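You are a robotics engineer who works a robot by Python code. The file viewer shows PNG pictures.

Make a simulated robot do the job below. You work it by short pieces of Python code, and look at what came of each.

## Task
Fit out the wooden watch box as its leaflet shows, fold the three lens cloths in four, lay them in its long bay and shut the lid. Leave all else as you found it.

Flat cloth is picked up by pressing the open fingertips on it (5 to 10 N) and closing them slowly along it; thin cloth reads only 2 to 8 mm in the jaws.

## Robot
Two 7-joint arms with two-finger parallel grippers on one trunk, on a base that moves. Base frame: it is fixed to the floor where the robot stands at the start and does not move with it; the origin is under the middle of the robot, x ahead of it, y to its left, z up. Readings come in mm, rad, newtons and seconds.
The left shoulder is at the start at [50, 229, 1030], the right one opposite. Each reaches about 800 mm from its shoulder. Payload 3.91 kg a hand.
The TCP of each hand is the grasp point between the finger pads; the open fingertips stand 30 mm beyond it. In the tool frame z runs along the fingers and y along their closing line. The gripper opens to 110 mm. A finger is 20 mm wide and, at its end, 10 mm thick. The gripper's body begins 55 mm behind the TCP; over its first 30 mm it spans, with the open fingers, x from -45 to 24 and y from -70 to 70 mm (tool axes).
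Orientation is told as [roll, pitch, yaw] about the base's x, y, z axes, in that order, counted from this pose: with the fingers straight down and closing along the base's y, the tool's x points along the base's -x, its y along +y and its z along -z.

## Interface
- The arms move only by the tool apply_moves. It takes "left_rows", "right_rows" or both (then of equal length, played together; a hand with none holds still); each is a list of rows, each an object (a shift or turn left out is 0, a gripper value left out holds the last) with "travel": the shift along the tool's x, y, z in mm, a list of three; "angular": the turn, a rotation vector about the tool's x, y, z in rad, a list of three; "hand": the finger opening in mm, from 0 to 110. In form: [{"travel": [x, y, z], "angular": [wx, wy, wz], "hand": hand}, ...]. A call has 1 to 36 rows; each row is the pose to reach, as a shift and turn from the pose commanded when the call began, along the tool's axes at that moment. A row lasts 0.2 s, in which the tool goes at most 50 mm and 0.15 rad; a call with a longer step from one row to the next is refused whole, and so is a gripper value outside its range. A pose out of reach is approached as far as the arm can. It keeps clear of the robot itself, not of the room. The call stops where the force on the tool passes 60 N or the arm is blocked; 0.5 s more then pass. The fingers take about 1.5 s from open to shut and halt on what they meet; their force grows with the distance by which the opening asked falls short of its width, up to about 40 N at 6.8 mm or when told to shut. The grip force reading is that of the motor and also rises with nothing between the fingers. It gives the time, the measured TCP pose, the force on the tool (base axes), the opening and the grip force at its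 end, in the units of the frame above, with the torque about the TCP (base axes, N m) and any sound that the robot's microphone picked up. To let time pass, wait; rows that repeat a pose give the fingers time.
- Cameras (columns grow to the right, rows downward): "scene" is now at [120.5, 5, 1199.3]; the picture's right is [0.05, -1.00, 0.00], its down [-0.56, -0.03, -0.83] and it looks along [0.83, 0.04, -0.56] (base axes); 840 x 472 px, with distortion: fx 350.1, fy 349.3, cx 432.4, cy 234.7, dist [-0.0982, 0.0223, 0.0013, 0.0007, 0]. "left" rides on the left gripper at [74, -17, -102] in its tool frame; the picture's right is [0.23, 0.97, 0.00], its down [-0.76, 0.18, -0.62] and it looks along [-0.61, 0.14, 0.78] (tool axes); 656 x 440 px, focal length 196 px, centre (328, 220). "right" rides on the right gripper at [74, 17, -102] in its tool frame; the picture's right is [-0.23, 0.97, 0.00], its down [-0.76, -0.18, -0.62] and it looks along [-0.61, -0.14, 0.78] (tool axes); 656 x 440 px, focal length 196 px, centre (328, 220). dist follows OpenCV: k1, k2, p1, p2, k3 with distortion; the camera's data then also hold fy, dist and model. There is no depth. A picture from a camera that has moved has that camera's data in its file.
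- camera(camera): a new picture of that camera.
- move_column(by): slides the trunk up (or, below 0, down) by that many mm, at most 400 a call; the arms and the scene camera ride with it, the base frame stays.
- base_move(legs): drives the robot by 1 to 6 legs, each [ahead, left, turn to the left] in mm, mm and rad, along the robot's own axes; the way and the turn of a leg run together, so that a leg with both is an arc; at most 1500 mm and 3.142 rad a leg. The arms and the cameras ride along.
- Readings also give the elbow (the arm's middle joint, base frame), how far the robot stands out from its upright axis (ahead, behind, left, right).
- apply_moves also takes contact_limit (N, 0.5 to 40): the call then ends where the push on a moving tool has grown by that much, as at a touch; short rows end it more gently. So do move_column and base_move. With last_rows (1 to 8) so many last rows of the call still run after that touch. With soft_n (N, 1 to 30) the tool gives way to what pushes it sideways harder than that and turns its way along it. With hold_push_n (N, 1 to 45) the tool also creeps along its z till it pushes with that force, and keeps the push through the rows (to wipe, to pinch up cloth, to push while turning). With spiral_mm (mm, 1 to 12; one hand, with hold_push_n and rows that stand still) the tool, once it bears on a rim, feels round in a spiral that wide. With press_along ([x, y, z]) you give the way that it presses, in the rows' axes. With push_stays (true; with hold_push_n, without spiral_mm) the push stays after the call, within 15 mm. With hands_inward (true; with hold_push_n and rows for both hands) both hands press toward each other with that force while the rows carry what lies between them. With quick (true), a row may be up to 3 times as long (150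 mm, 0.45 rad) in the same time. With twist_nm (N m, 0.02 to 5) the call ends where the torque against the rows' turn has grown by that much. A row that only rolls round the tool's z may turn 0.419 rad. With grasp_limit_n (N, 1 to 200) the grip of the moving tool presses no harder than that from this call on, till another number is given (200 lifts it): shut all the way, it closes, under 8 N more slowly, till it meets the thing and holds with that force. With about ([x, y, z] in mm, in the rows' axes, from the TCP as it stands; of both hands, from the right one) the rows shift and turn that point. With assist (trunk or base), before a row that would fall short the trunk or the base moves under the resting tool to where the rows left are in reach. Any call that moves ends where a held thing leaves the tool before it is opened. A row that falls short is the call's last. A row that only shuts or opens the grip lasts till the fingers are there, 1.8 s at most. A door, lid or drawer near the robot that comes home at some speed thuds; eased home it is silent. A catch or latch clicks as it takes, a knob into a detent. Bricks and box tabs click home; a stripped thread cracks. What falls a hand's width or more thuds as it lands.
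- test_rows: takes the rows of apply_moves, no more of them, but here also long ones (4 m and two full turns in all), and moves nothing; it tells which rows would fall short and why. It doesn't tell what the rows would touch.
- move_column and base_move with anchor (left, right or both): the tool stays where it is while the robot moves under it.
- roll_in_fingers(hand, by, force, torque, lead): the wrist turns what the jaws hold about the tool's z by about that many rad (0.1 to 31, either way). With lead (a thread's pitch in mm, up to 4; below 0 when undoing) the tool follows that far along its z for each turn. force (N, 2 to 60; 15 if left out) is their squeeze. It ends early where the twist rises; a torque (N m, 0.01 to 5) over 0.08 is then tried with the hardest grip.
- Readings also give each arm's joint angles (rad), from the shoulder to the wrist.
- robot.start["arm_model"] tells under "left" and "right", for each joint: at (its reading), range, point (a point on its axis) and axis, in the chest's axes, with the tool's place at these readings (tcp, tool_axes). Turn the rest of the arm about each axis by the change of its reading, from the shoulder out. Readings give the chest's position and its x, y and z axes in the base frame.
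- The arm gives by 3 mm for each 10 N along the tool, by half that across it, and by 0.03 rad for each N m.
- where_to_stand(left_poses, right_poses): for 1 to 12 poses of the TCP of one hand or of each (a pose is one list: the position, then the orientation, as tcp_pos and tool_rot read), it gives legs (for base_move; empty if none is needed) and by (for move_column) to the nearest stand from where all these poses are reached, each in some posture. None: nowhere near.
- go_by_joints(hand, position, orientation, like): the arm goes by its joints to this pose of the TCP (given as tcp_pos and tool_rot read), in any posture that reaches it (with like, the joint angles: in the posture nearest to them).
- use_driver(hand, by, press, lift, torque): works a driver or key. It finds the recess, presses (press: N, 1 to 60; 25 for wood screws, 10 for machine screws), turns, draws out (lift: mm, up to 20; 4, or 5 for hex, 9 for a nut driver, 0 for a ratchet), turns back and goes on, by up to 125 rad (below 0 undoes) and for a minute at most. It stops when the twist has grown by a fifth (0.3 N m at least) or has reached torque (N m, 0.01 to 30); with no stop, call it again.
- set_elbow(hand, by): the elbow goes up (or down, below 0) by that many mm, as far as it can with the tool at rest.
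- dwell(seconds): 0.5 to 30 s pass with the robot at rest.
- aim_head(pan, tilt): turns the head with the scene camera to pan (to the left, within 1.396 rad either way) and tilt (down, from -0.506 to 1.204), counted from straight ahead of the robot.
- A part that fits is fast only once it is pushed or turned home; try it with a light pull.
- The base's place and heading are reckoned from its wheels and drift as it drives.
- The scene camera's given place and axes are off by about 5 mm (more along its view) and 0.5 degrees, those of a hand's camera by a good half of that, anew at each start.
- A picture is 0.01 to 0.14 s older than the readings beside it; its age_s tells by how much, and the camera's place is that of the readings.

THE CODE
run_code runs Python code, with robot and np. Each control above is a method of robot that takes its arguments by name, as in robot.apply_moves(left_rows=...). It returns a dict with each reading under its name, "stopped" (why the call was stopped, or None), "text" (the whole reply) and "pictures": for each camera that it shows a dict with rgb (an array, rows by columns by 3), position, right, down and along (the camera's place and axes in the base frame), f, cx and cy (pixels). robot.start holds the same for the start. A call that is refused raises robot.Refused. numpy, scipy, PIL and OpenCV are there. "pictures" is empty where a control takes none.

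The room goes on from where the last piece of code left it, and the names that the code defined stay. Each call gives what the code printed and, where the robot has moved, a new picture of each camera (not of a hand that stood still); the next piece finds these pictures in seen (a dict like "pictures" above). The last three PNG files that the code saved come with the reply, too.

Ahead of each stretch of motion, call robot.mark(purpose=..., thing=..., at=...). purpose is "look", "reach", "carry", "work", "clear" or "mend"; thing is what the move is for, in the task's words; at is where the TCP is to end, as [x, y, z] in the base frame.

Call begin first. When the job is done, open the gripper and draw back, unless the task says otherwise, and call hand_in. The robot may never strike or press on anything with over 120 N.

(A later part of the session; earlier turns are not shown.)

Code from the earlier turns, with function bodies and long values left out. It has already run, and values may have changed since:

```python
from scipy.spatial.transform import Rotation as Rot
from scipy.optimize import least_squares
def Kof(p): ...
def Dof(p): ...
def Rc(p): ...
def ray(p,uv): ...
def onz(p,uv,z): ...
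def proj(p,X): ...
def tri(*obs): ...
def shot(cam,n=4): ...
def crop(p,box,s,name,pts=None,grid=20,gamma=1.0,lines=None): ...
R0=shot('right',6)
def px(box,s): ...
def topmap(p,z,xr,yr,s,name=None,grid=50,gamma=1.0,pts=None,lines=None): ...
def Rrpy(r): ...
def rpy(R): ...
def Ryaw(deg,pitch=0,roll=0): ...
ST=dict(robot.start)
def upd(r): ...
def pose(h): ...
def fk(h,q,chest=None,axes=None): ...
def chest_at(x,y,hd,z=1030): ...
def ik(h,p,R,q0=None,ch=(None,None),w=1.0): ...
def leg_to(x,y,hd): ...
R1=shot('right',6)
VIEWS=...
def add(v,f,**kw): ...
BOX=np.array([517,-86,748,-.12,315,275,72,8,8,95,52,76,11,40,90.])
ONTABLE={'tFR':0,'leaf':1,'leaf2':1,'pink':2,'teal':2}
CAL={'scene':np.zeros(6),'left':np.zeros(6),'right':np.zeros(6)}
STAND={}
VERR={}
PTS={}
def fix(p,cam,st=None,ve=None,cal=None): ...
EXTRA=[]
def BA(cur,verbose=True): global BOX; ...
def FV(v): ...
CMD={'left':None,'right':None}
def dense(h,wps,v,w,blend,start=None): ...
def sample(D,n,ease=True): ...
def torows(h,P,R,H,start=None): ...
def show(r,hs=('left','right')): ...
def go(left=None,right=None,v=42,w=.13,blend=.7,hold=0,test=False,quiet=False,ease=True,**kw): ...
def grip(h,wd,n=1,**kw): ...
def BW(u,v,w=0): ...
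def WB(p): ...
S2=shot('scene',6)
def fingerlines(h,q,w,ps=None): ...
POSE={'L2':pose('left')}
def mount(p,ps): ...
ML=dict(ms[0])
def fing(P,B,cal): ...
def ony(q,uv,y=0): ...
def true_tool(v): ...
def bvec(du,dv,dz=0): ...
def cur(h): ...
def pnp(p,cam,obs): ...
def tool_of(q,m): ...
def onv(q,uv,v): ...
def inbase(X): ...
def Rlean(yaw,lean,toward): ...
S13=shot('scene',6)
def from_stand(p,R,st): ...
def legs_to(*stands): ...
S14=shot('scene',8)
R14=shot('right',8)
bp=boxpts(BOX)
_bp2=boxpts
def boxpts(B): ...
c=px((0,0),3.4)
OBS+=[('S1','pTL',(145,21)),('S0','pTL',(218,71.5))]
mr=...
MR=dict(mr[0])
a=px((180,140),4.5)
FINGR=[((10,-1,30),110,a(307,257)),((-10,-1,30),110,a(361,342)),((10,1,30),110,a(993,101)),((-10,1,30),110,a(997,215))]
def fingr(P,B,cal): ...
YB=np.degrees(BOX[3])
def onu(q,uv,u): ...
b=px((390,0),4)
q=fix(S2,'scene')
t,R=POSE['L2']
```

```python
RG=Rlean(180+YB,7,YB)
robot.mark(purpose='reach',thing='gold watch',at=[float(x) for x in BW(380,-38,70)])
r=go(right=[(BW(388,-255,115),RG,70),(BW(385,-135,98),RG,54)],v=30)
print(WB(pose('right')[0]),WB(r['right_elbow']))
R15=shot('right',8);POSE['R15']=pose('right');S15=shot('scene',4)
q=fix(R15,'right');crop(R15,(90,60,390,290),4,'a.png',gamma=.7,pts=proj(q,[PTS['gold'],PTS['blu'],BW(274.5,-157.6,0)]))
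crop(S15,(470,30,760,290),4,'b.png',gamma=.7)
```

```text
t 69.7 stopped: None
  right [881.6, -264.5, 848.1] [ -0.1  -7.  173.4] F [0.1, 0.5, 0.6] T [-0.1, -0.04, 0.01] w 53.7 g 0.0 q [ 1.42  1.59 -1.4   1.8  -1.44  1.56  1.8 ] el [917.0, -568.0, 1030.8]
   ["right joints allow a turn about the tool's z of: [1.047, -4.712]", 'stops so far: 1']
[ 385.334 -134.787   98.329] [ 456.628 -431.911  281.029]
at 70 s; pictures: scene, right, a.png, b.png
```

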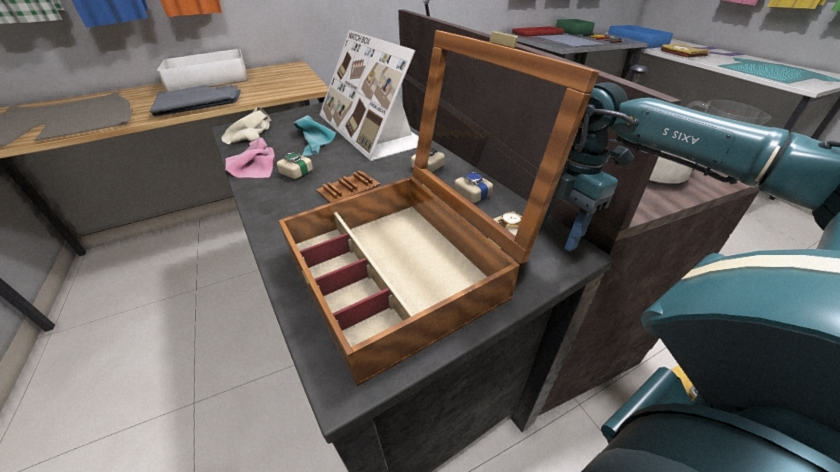

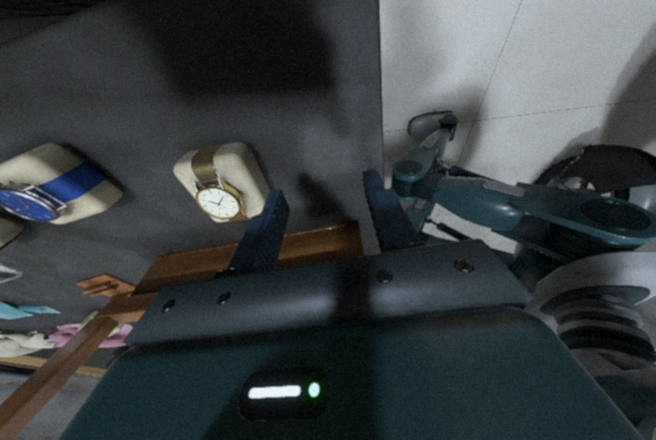

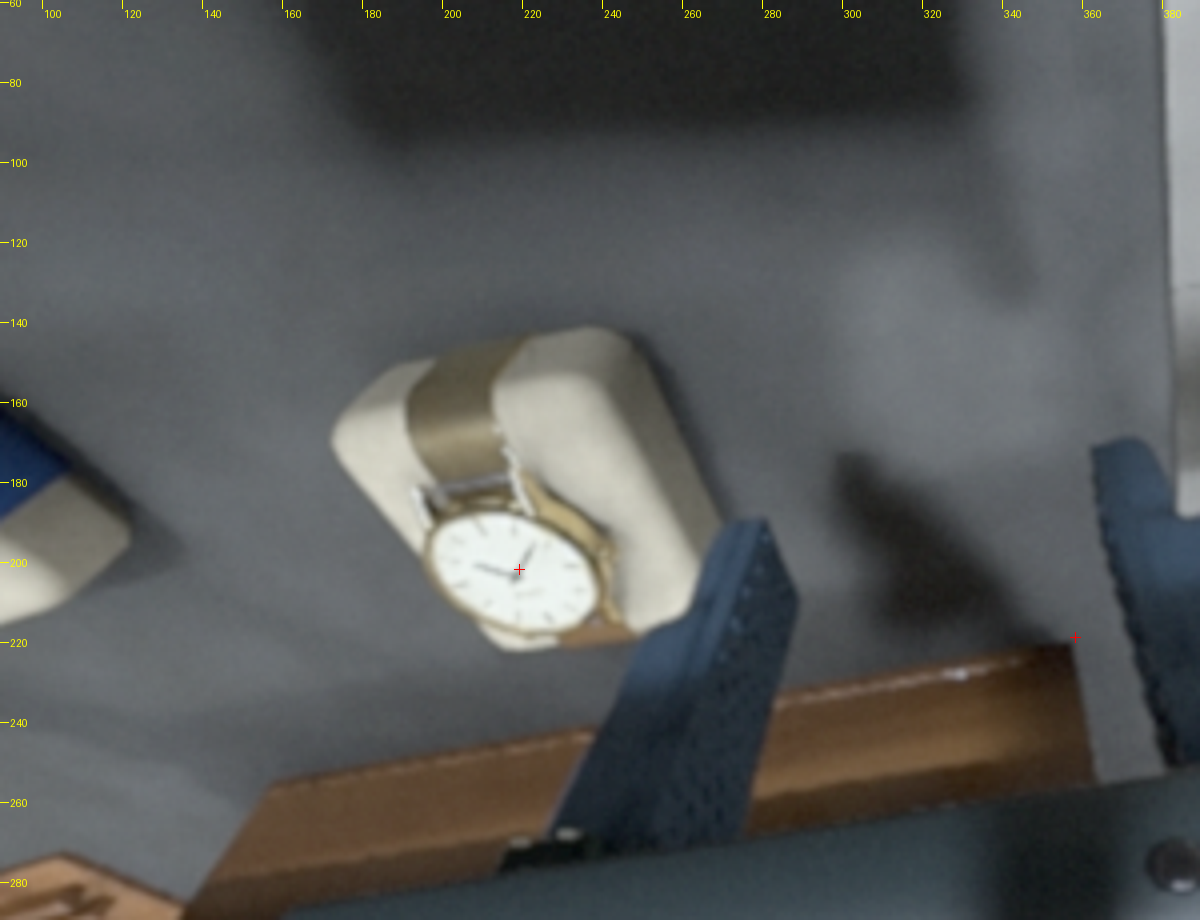

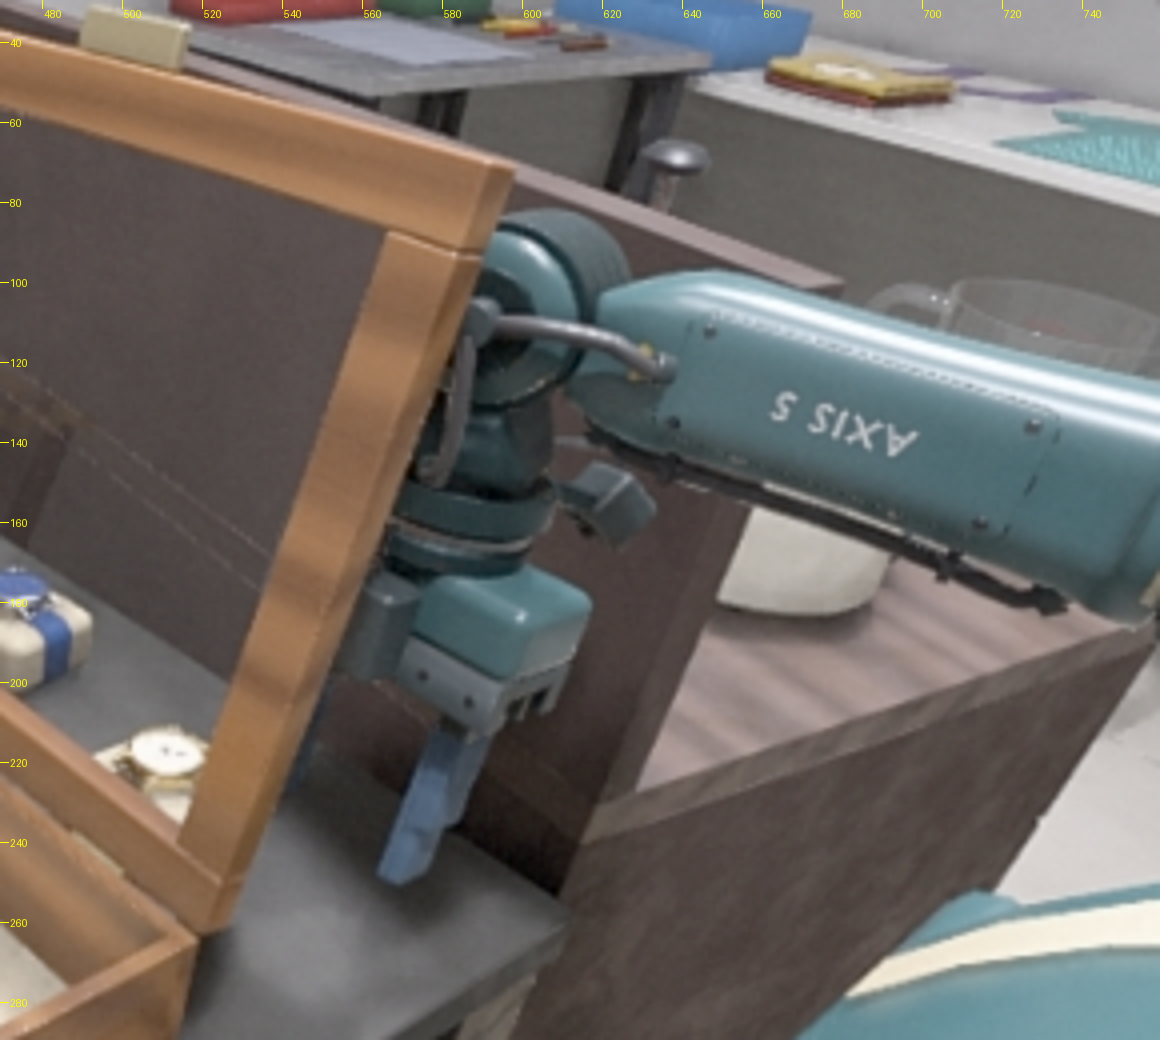

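```python
VIEWS['R15']=(R15,'right',2);a=px((90,60),4)
add('R15',a,gold=(515,575),BLb=(270,786),BRb=(1072,643))
BA(2,False);YB=np.degrees(BOX[3]);qm=fix(ML,'left');qmr=fix(MR,'right');print(CAL['right'],VERR['R15'],WB(PTS['gold']))
def raydist(o,d,c,th,hs):
    Z=Rot.from_rotvec([0,0,th]).as_matrix();o2=Z.T@(o-c);d2=Z.T@d;t0=-o2@d2
    t=t0+np.linspace(-70,70,561);X=o2+t[:,None]*d2;e=np.abs(X)-hs
    return (np.linalg.norm(np.maximum(e,0),axis=1)+np.minimum(e.max(1),0)).min()
def fitcush(obs,c0,th0,dims=None,zt=None):
    rs=[ray(q,uv) for q,uvs in obs for uv in uvs];zt=BOX[2] if zt is None else zt
    def f(x):
        L,W,H,r_=x[3:] if dims is None else dims
        return [raydist(o,d,np.array([x[0],x[1],zt+H/2]),x[2],np.array([L,W,H])/2-r_)-r_ for o,d in rs]
    s=least_squares(f,[c0[0],c0[1],th0]+([74,62,39,9] if dims is None else []),x_scale=[1,1,.02]+([1]*4 if dims is None else []),diff_step=None)
    print('cush',s.x,np.degrees(s.x[2]),np.round(s.fun,1));return s.x
c=px((0,0),3.4);d=px((240,120),6)
oG=[(FV('R15'),[a(*p) for p in[(331,440),(345,412),(392,367),(425,358),(560,332),(595,326),(636,345),(680,430),(720,515),(400,535),(360,484),(505,648),(540,651)]]),
    (FV('R14'),[c(*p) for p in[(304,660),(320,636),(365,608),(465,589),(505,598),(560,650),(611,705),(600,742),(575,763),(335,696)]]),
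    (FV('L1'),[d(*p) for p in[(123,310),(138,380),(160,456),(185,462),(280,460),(307,440),(300,370),(288,288),(260,274),(160,277)]])]
xg=fitcush(oG,PTS['gold'],BOX[3]);print(WB([xg[0],xg[1],BOX[2]]))
q=FV('R15')
for uv in[(424,550),(604,598),(492,508),(540,636)]:print(WB(onz(q,a(*uv),PTS['gold'][2])))
print('told-frame gold',WB(onz(fix(R15,'right'),a(515,575),PTS['gold'][2]-VERR['R15'][2])),WB(true_tool('R15')[0]),np.degrees(rpy(true_tool('R15')[1])))
```

```text
rms 0.36398456951695307 [('L0', 'BLt', array([-0.3,  1.7])), ('L1', 'BRt', array([-0.2,  1.4])), ('S14', 'rkFR', array([1.4, 1. ]))]
[ 3.523 -2.117  6.878  0.004 -0.001  0.004] [ 0.123 -0.458 -0.537 -0.003 -0.002  0.001] [376.458 -38.014  47.412]
cush [ 883.817 -168.201   -0.169   72.458   63.741   39.187   10.842] -9.66027139862389 [ 0.7  0.2  0.3  0.  -0.1  0.1  0.3  0.4  0.3  0.2 -0.3 -0.4 -0.3  0.   0.  -1.  -0.4 -0.6 -0.  -0.2  1.3  0.2  0.7 -0.2 -1.2  0.1 -0.3  0.1  1.  -1.7 -0.1
 -0.4 -0.3]
[376.084 -39.003   0.   ]
[387.502 -23.683  47.412]
[365.524 -53.458  47.412]
[393.608 -44.454  47.412]
[358.284 -32.375  47.412]
told-frame gold [375.973 -36.877  47.948] [ 384.357 -135.545   97.262] [  0.018  -6.907 173.427]
at 70 s; pictures: none, as the robot has not moved
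```

```python
RG=Rlean(180-9.5,7,-9.5)
r=go(right=[(BW(382,-42,92),RG,52),(BW(381.2,-37.6,84),RG,50,12)],v=30,blend=.4)
R16=shot('right',6);POSE['R16']=pose('right');print(WB(pose('right')[0]),WB(r['right_elbow']))
q=fix(R16,'right');crop(R16,(240,100,420,250),6,'a.png',gamma=.7,pts=proj(q,[PTS['gold']]),lines=fingerlines('right',q,51.2))
```

```text
t 71.4 stopped: None
  right [889.6, -167.9, 834.3] [  0.   -7.1 170.4] F [0.4, 0.6, 0.4] T [-0.11, 0.0, 0.01] w 49.7 g 0.0 q [ 1.49  1.28 -1.48  1.43 -1.47  1.55  1.78] el [908.0, -471.8, 1021.9]
   ["right joints allow a turn about the tool's z of: [1.222, -4.712]", 'stops so far: 1']
[381.79  -38.015  84.08 ] [ 436.254 -337.561  271.68 ]
at 71 s; pictures: scene, right, a.png
```

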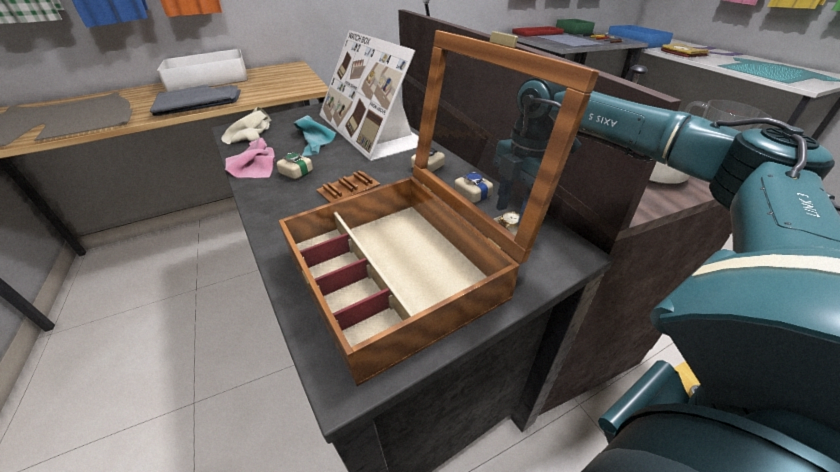

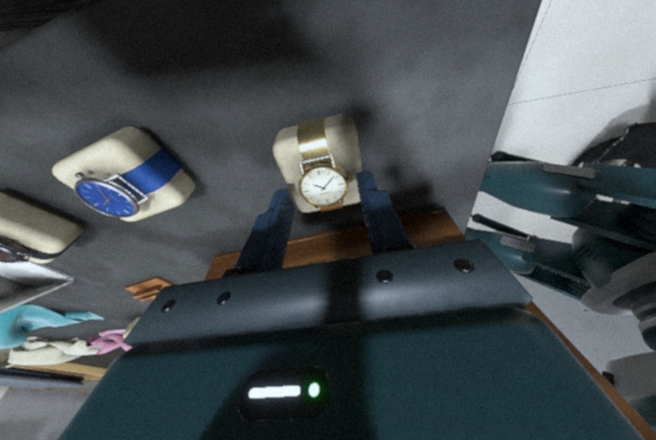

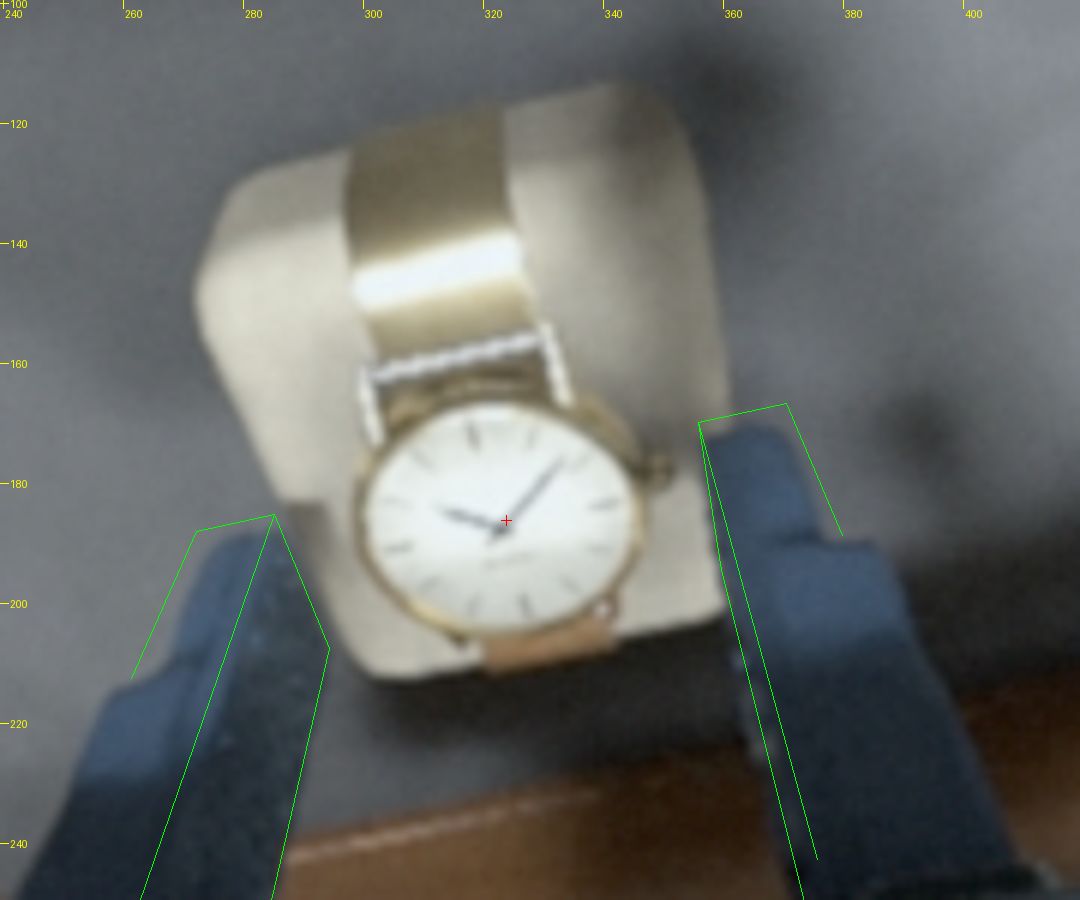

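```python
r=go(right=[(BW(380.3,-38.8,66),RG,50)],v=3,contact_limit=2.5,blend=0,ease=False)
print(WB(pose('right')[0]))
p,R=cur('right')
r=go(right=[(p+[0,0,.5],R)],quiet=True)
r=grip('right',0,grasp_limit_n=20)
R17=shot('right',6);POSE['R17']=pose('right');crop(R17,(240,100,420,250),6,'a.png',gamma=.7)
```

```text
t 73.2 stopped: stopped in row 7 (right hand): the force on the tool changed by as much as was asked; the commanded pose now lies on the row's line, as far along as the tool got
  right [888.9, -168.2, 822.5] [  0.   -7.1 170.4] F [-0.3, -0.5, 0.4] T [0.06, -0.03, 0.0] w 49.5 g 0.0 q [ 1.46  1.28 -1.49  1.43 -1.48  1.52  1.78] el [908.1, -473.1, 1019.0]
   ["right joints allow a turn about the tool's z of: [1.222, -4.712]", 'stops so far: 1', "stopped in row 7 (right hand): the force on the tool changed by as much as was asked; the commanded pose now lies on the row's line, as far along as the tool got"]
[381.131 -38.396  72.28 ]
t 74.4 stopped: None
  right [888.8, -168.1, 822.6] [  0.   -7.1 170.4] F [-0.5, 0.2, 0.1] T [-0.02, -0.06, 0.0] w 37.2 g 18.7 q [ 1.46  1.28 -1.49  1.43 -1.48  1.52  1.78] el [908.1, -472.0, 1018.8]
   ["right joints allow a turn about the tool's z of: [1.222, -4.712]", 'stops so far: 1']
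at 74 s; pictures: scene, right, a.png
```

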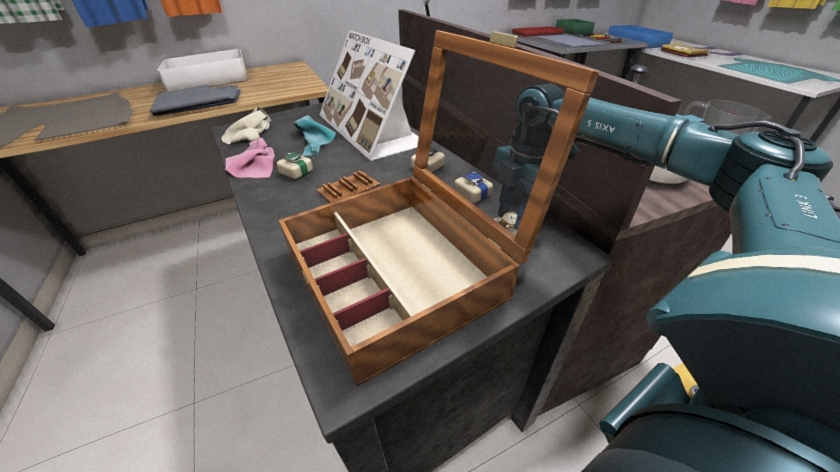

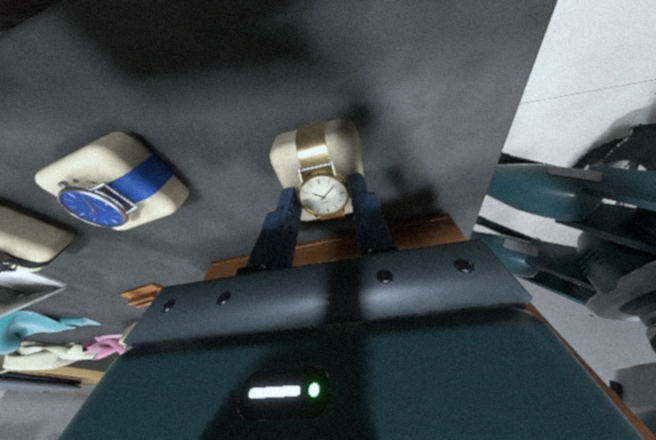

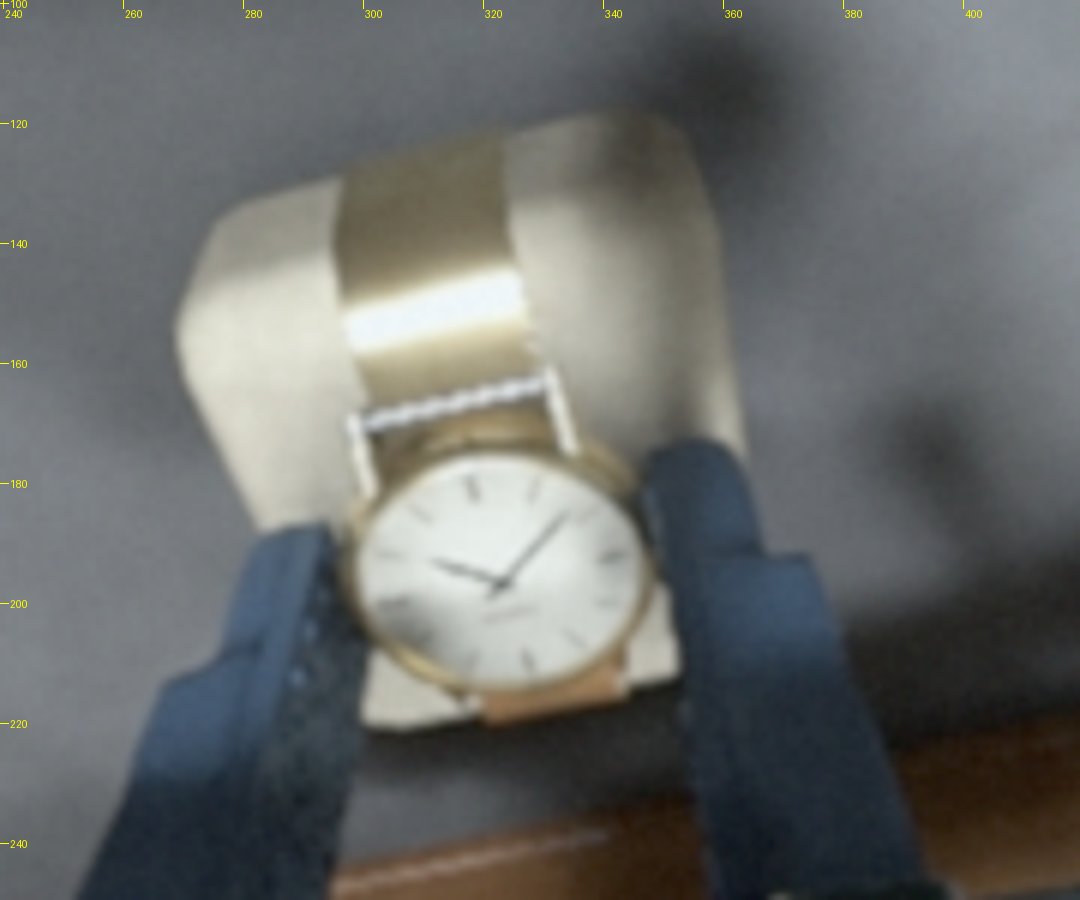

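```python
robot.mark(purpose='carry',thing='gold watch',at=[float(x) for x in BW(57,114,92)])
p,R=cur('right')
r=go(right=[(BW(383,-40,88),R,None,8),(BW(385,-120,94),R,None,25)],blend=.4,grasp_limit_n=28)
R18=shot('right',6);crop(R18,(240,100,420,250),6,'a.png',gamma=.7)
L14=shot('left',4);crop(L14,(340,0,656,300),4,'b.png',gamma=.7);crop(R15,(380,90,656,330),4,'c.png',gamma=.6)
```

```text
t 76.2 stopped: None
  right [882.7, -250.2, 844.4] [  0.   -7.1 170.4] F [-0.7, -0.1, -1.3] T [0.01, -0.1, -0.01] w 37.2 g 23.4 q [ 1.46  1.55 -1.45  1.76 -1.45  1.55  1.84] el [918.1, -554.9, 1029.0]
   ["right joints allow a turn about the tool's z of: [1.047, -4.712]", 'stops so far: 1']
at 76 s; pictures: scene, right, a.png, b.png, c.png
```

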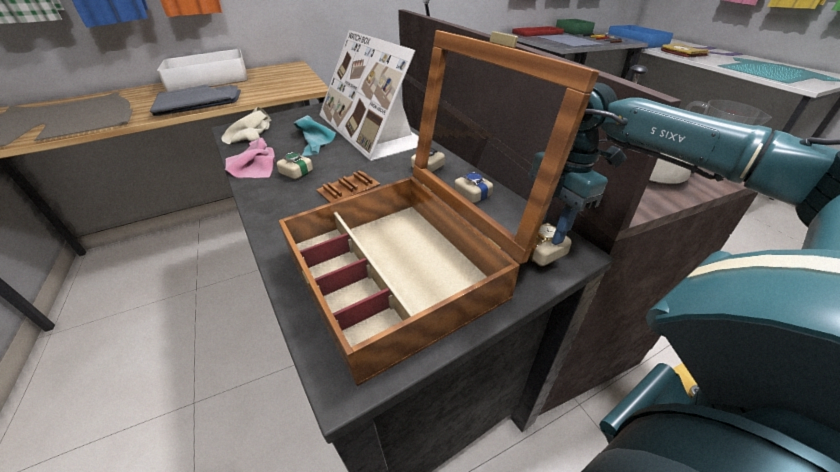

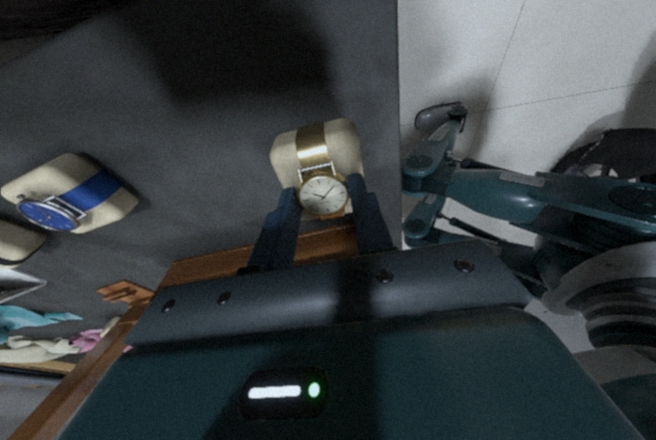

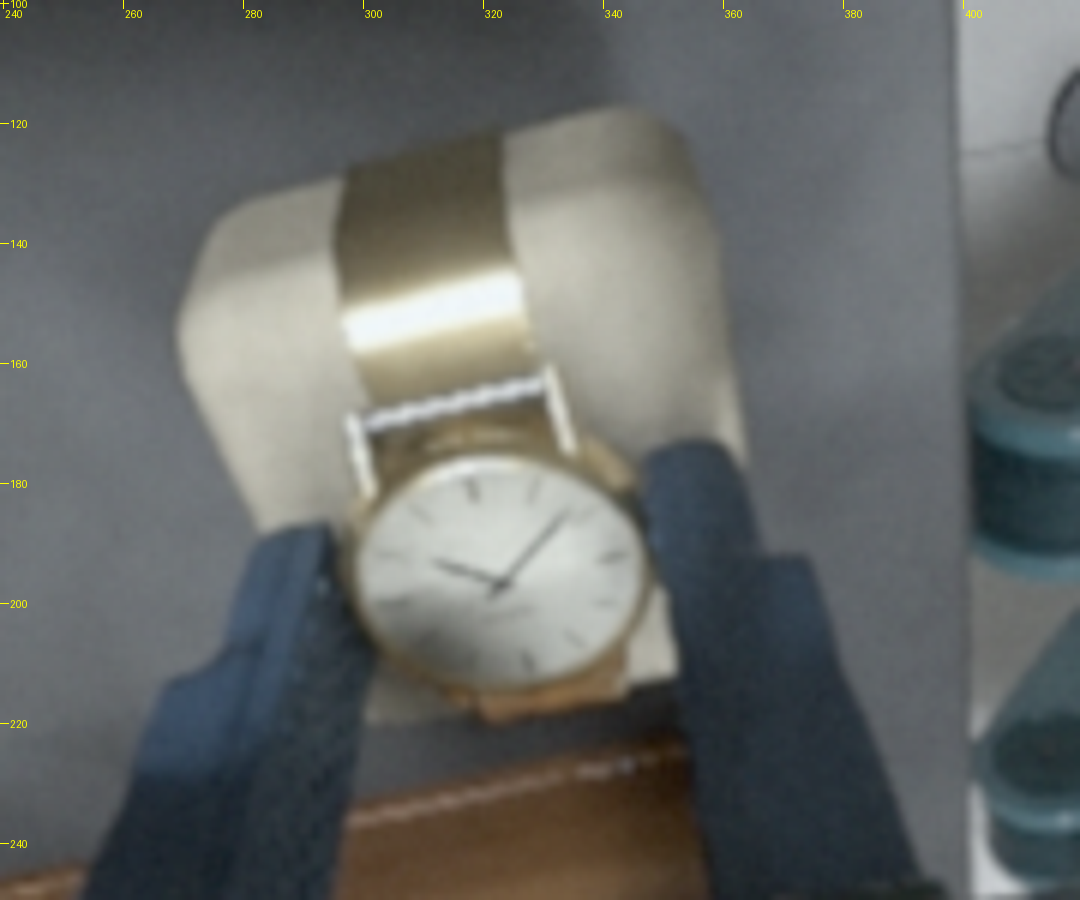

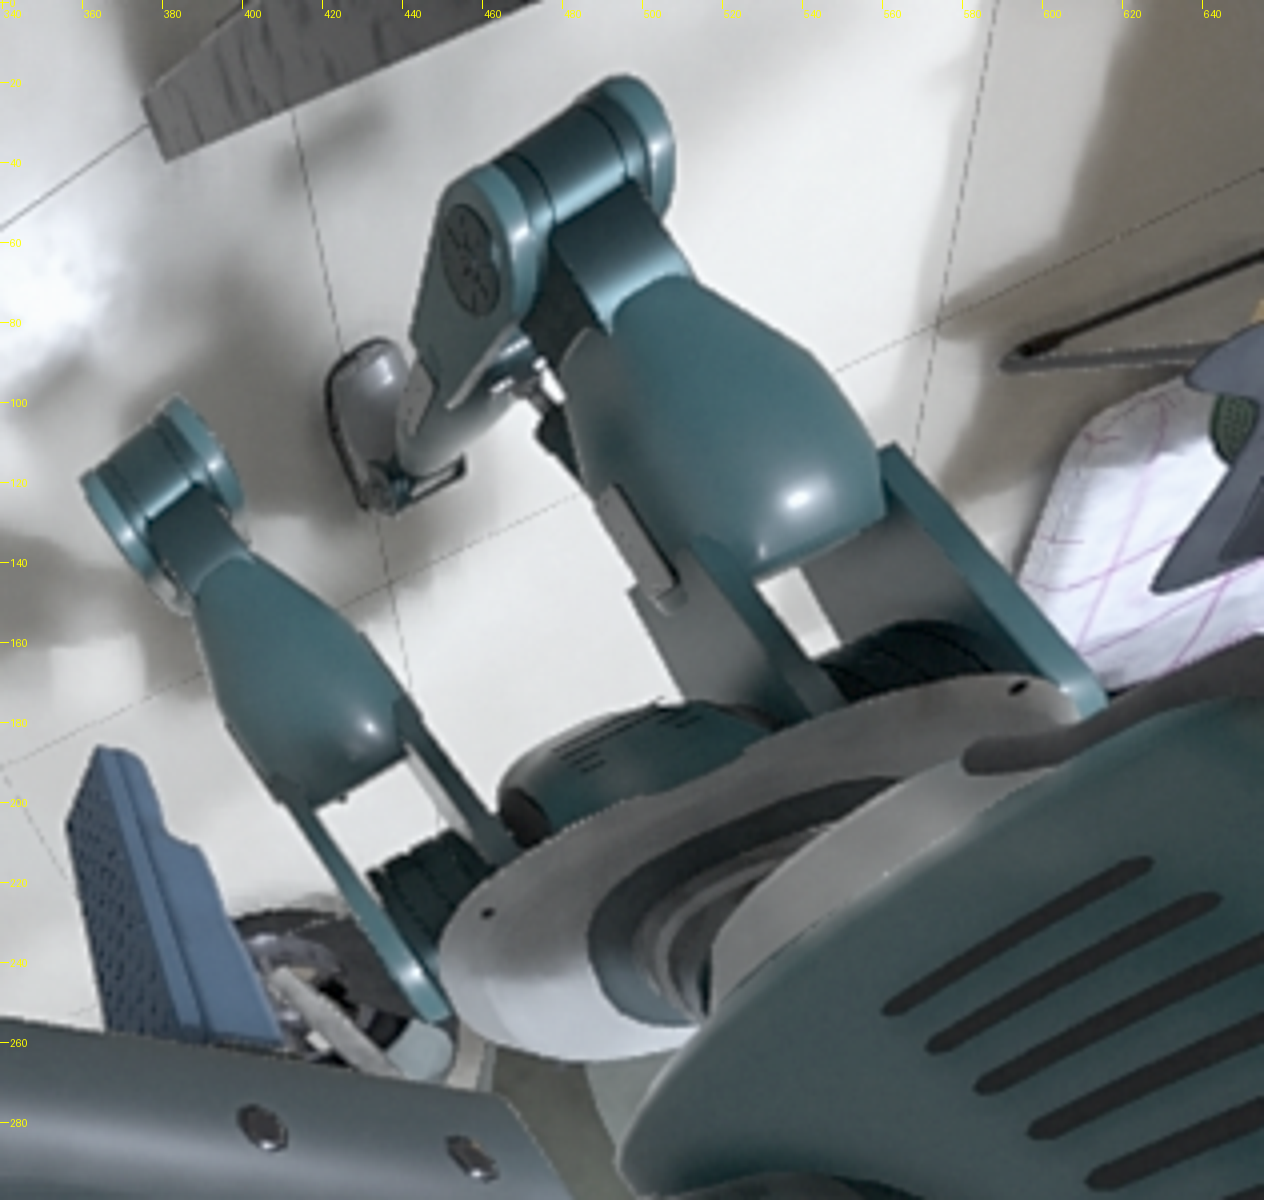

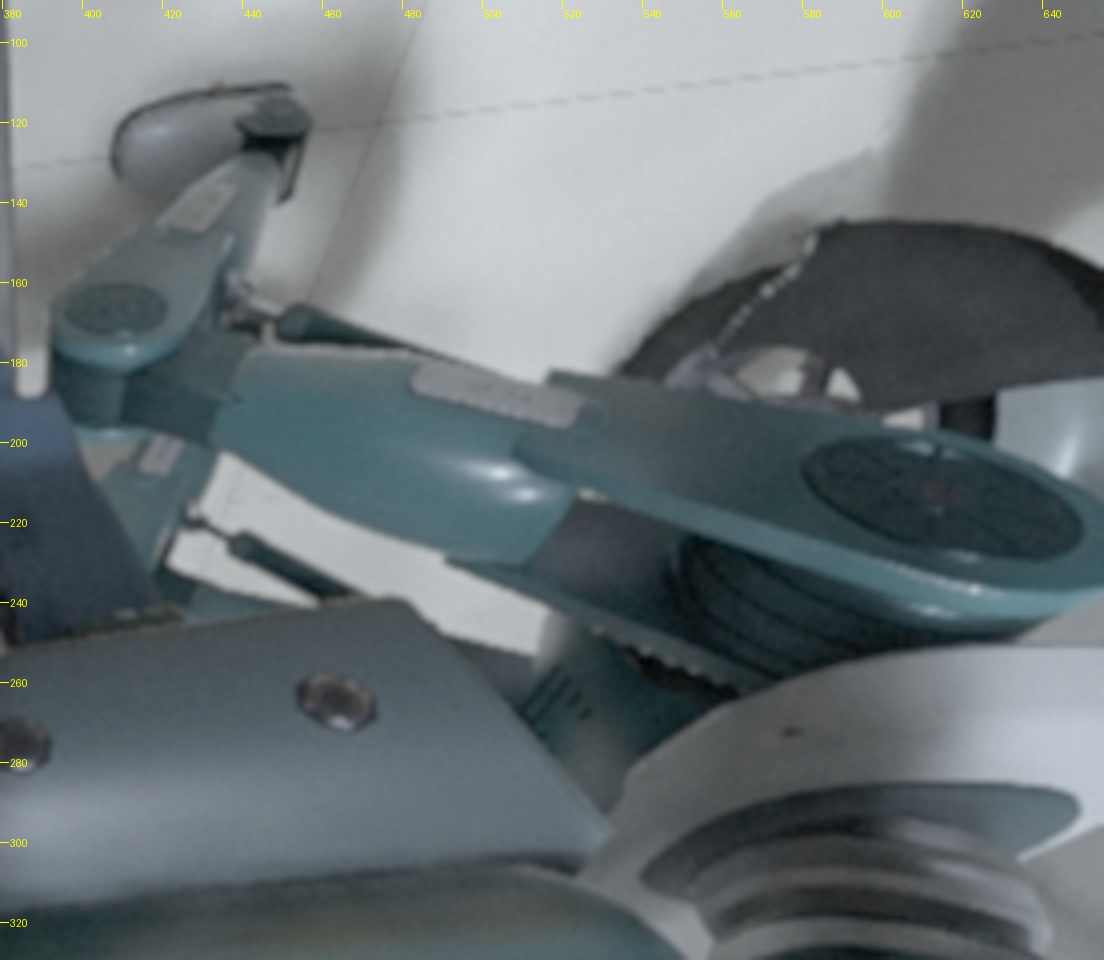

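```python
p,R=cur('right')
r=go(right=[(BW(386,-230,105),R),(BW(380,-290,150),R)],v=35)
b0=BW(-280,190);L=legs_to((140,-500,55),(105,-260,20),(b0[0],b0[1],-35+YB));print(b0,L)
r=upd(robot.base_move(legs=L));CMD.update(left=None,right=None);show(r);print(r['robot x, y, heading'],r['stands out'])
r=upd(robot.aim_head(pan=0.55,tilt=0.78))
```

```text
t 78.0 stopped: None
  right [857.6, -418.1, 900.1] [  0.   -7.1 170.5] F [-0.5, -0.2, -1.3] T [0.03, -0.07, -0.01] w 37.2 g 23.4 q [ 1.54  2.1  -1.33  2.22 -1.31  1.7   1.78] el [868.2, -718.2, 1038.1]
   ["right joints allow a turn about the tool's z of: [1.222, -4.712]", 'stops so far: 1']
[259.677 137.311 750.22 ] [[-11.599539696472457, 250.24070253644302, -0.5090689114031188], [120.19549971826902, 215.0393616886171, -0.6108652381980153], [80.45848554294912, 440.4903962010861, -1.079314250729701]]
t 87.0 stopped: None
  left [657.4, 97.5, 1000.8] [-0.1  0.  86.8] F [-0.1, 0.4, 0.0] T [-0.06, 0.0, -0.01] w 56.5 g 0.1 q [ 2.24  1.08 -1.73  2.17 -1.07  1.75  0.23] el [724.1, 383.9, 1126.9]
  right [84.1, -331.2, 899.7] [ 0.  -7.2 42.8] F [0.0, 0.2, -1.3] T [-0.03, 0.01, 0.0] w 37.2 g 22.9 q [ 1.54  2.1  -1.33  2.22 -1.31  1.7   1.78] el [-159.9, -156.1, 1038.9]
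   ['stops so far: 1', 'cut short: leg 3']
[252.6, 147.2, -0.761] [410.0, 300.0, 560.0, 580.0]
at 89 s; pictures: scene, right, left
```

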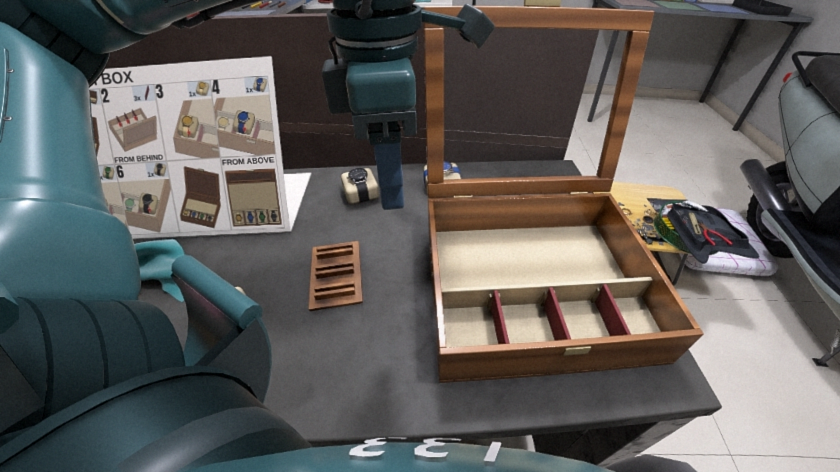

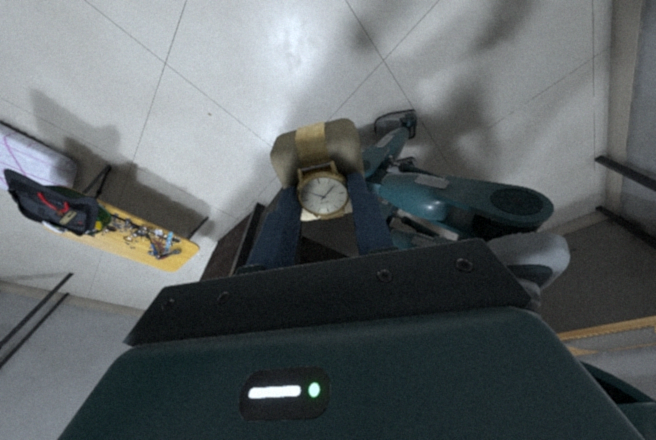

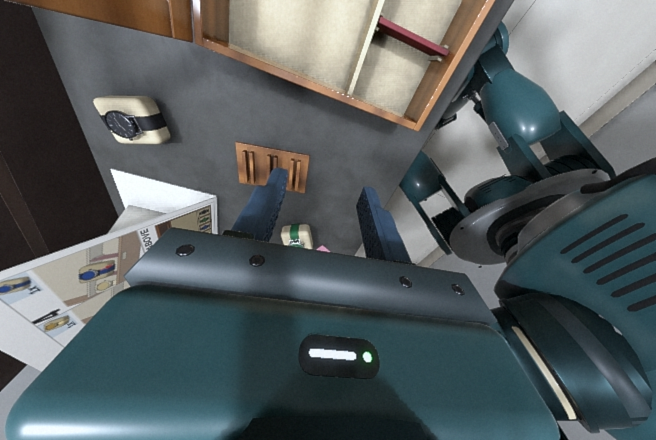

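```python
S19=shot('scene',8);L19=shot('left',6);POSE['L19']=pose('left')
q=fix(S19,'scene');bp=boxpts(BOX)
crop(S19,(290,140,730,430),3,'a.png',gamma=.8,pts=proj(q,[bp[k] for k in('FLt','FRt','FLb','FRb','BLt','BRt','wL','wR','fBL','fBR')]+[PTS[k] for k in('blu','blk','tFR','tBR','rkFR','rkFL','rkBR')]))
q=fix(L19,'left')
crop(L19,(80,0,480,260),3.4,'b.png',gamma=.8,pts=proj(q,[bp[k] for k in('FLt','BLt','wL','fBL')]+[PTS[k] for k in('blk','grn','leaf','leaf2','rkFR','rkFL','rkBR')]))
```

```text
at 89 s; pictures: a.png, b.png
```

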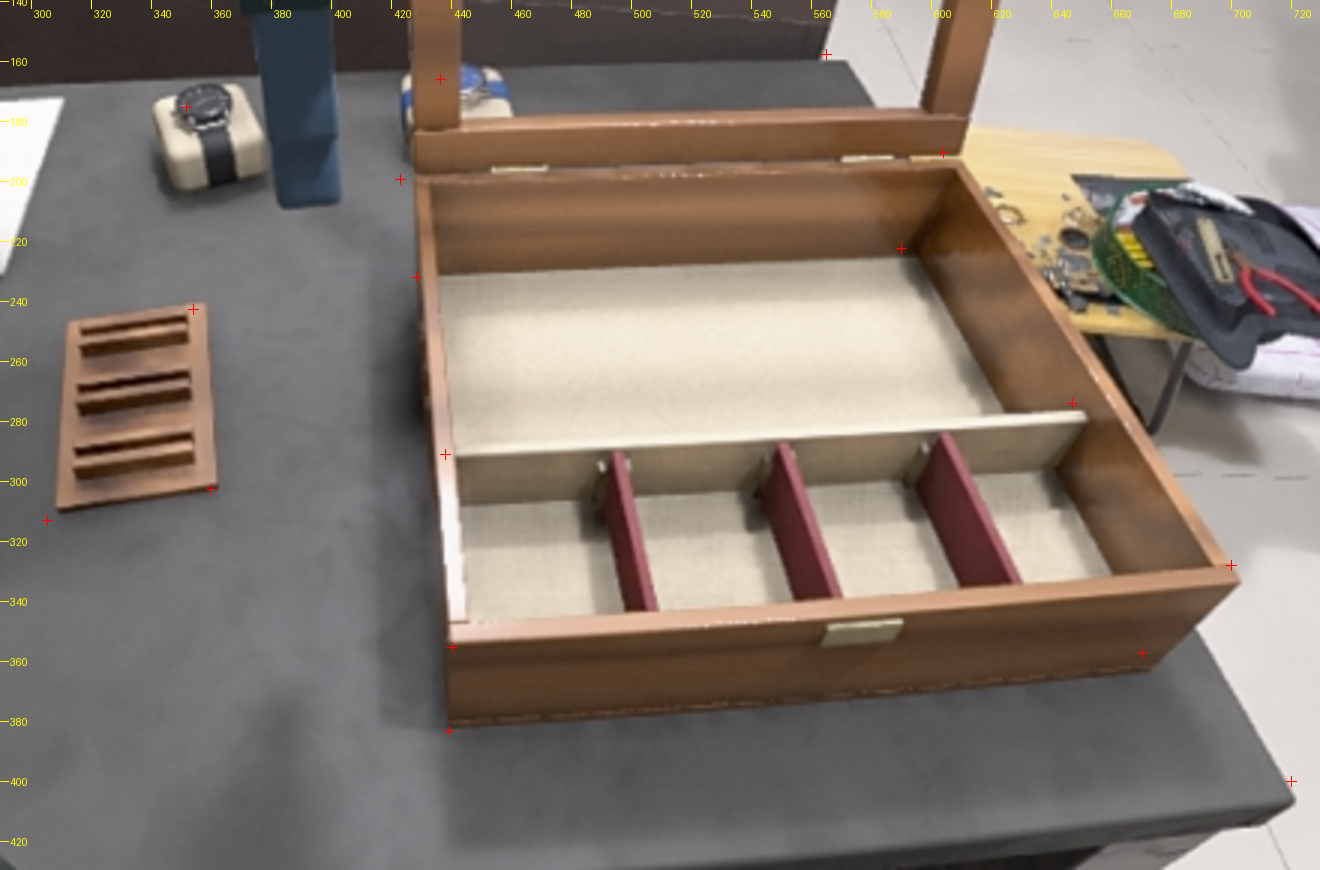

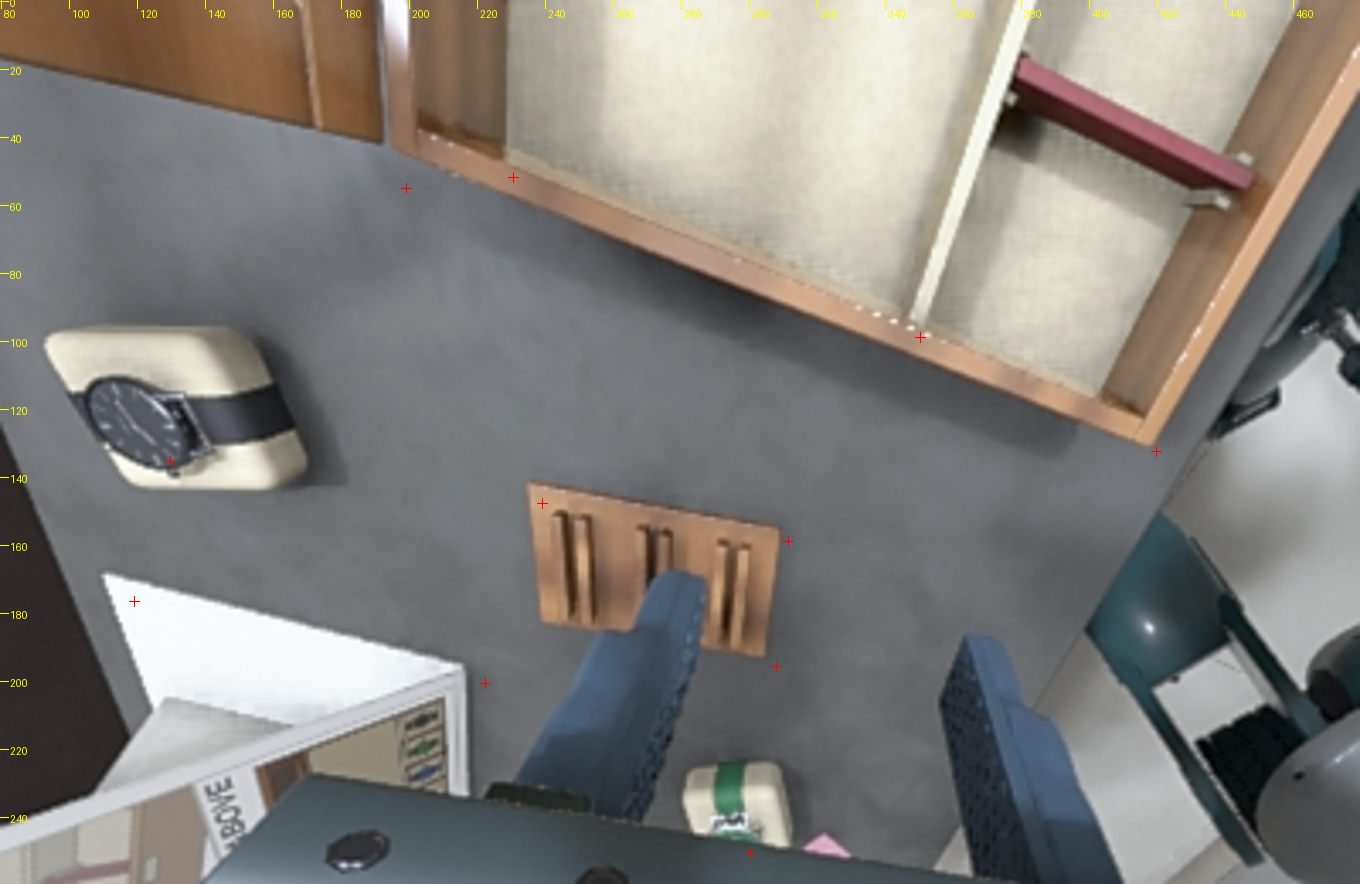

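```python
VIEWS['S19']=(S19,'scene',3);VIEWS['L19']=(L19,'left',3)
a=px((290,140),3);b=px((80,0),3.4)
add('S19',a,FLt=(448,643),FRt=(1241,581),FLb=(449,727),FRb=(1149,670),BRt=(961,162),wR=(1085,414),fBR=(918,257),fBL=(440,275),blk=(203,100),tBR=(846,60),tFR=(1296,797),rkFR=(218,486),rkFL=(56,509),rkBR=(206,303),leaf2=(64,98))
add('L19',b,FLt=(1151,447),iFLt=(1144,416),BLt=(389,146),blk=(139,422),leaf=(464,665),leaf2=(103,574),rkFR=(780,529),rkFL=(766,656),rkBR=(527,484))
import time;t0=time.time()
BA(3,False);YB=np.degrees(BOX[3]);qm=fix(ML,'left');qmr=fix(MR,'right');print(time.time()-t0,CAL,STAND,BOX,YB,VERR['L19'])
for k in('blu','blk','grn','lidR','lidL','tBR','tFR','leaf','leaf2'):print(k,WB(PTS[k]))
print(WB(pose('left')[0]),WB(pose('right')[0]),WB(ST['left_elbow']),WB(fk('left',ST['left_joint angles'])[0][1]),WB(fk('right',ST['right_joint angles'])[0][1]))
```

```text
rms 0.41414376147564524 [('L0', 'BLt', array([-0.3,  1.6])), ('L1', 'BRt', array([-0.2,  1.4])), ('S14', 'rkFR', array([1.3, 1.4])), ('S19', 'fBL', array([-3.6,  0.1]))]
7.710112571716309 {'scene': array([-5.676, -1.369,  0.109,  0.011, -0.002,  0.   ]), 'left': array([ 3.887,  1.023, -0.297, -0.   , -0.001,  0.002]), 'right': array([ 3.532, -2.082,  6.854,  0.004, -0.001,  0.004])} {0: array([-5.8  ,  5.95 , -0.018]), 1: array([-6.51 ,  5.407, -0.009]), 2: array([ 0.42 , 14.179, -0.028])} [512.987 -84.629 750.135  -0.148 315.153 274.378  75.488   7.889   7.809 100.313  57.89   75.913  11.613  48.519  95.022] -8.466603357515137 [-0.91   0.866 -0.512  0.001  0.     0.001]
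blu [411.033 122.067  50.243]
blk [395.654 288.08   49.222]
grn [102.504 461.791  46.679]
lidR [ 335.433 -157.173  345.069]
lidL [332.921 156.683 345.228]
tBR [ 504.385 -193.188   -2.31 ]
tFR [ -61.631 -192.003   -0.881]
leaf [288.389 407.88    1.6  ]
leaf2 [479.015 407.537   1.844]
[116.207 201.535 250.565] [-387.727 -306.901  149.565] [139.829 494.506 376.765] [-118.361  351.604  278.787] [-380.939  -23.654  278.742]
at 89 s; pictures: none, as the robot has not moved
```

```python
OBS[:]=[o for o in OBS if not(o[0]=='S19' and o[1]=='fBL')]
X,e=tri((FV('S1'),(323,61)),(FV('S19'),(280.5,56)),(FV('S14'),(415,50.3)),(FV('S0'),(350.5,98.5)));LEAFTR=WB(X);print(LEAFTR,e)
X,e=tri((FV('S0'),(210,97.5)),(FV('S13') if 'S13' in VIEWS else fix(S13,'scene',STAND[1]),(128,64)),(FV('S14'),(349,30)));LEAFTL=WB(X);print(LEAFTL,e)
X,e=tri((FV('S0'),(202.5,204)),(fix(S13,'scene',STAND[1]),(139,211)),(FV('S14'),(321,111)));LEAFBL=WB(X);print(LEAFBL,e)
LEAFBR=WB(PTS['leaf'])
def segdist(A,B,C,D):
    s=np.linspace(0,1,60)[:,None];P=A+s*(B-A);Q=C+s*(D-C);return np.linalg.norm(P[:,None]-Q[None],axis=2).min()
def elbows(sh,wr,hs):
    d=np.linalg.norm(wr-sh);n=(wr-sh)/d;l1,l2=310.5,300.6;x=(l1*l1-l2*l2+d*d)/2/d;rr=np.sqrt(max(l1*l1-x*x,0));c=sh+n*x
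    side=np.cross([0,0,1],n);side/=np.linalg.norm(side);up=np.cross(n,side)
    return [c+rr*(np.cos(a)*side+np.sin(a)*up) for a in np.radians(hs)]
sh=np.array([-118.4,351.6,278.8])
for nm,wr in[('blue15',np.array([411,122+57,40+212.])),('blue20',np.array([411,122+75,40+207.])),('blue20up',np.array([411,122+75+60,40+207+40.])),('pre',np.array([411,280,288.])),('black',np.array([396,288,260.])),('blackup',np.array([396,288,330.]))]:
    for e in elbows(sh,wr,[0,30,60]):
        print(nm,e.round(),'lid',round(segdist(wr,e,np.array([282,158,76.]),np.array([340,158,345.]))),'leaf',round(min(segdist(wr,e,LEAFBR,LEAFTR),segdist(wr,e,LEAFTR,LEAFTL))))
crop(R16,(30,110,210,240),7,'a.png',gamma=.7)
crop(S14,(440,160,510,215),14,'b.png',gamma=.8,grid=10)
crop(L19,(85,85,185,155),12,'c.png',gamma=.8,grid=10)
```

```text
[432.842 398.994 263.014] [4.009 8.155 1.108 5.019]
[435.816 825.251 261.521] [0.558 0.45  0.161]
[292.701 832.626   4.127] [2.766 6.955 9.225]
blue15 [190. 383. 265.] lid 76 leaf 165
blue15 [188. 366. 328.] lid 72 leaf 181
blue15 [176. 321. 373.] lid 62 leaf 201
blue20 [188. 398. 263.] lid 89 leaf 153
blue20 [187. 380. 328.] lid 86 leaf 167
blue20 [176. 334. 376.] lid 77 leaf 186
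blue20up [177. 446. 283.] lid 128 leaf 125
blue20up [173. 427. 355.] lid 128 leaf 134
blue20up [163. 375. 409.] lid 123 leaf 143
pre [172. 462. 283.] lid 147 leaf 110
pre [168. 442. 358.] lid 147 leaf 117
pre [160. 389. 412.] lid 144 leaf 123
black [164. 479. 269.] lid 149 leaf 103
black [165. 458. 350.] lid 149 leaf 109
black [160. 399. 409.] lid 148 leaf 115
blackup [164. 478. 305.] lid 142 leaf 126
blackup [154. 457. 384.] lid 142 leaf 133
blackup [141. 400. 443.] lid 142 leaf 135
at 89 s; pictures: a.png, b.png, c.png
```

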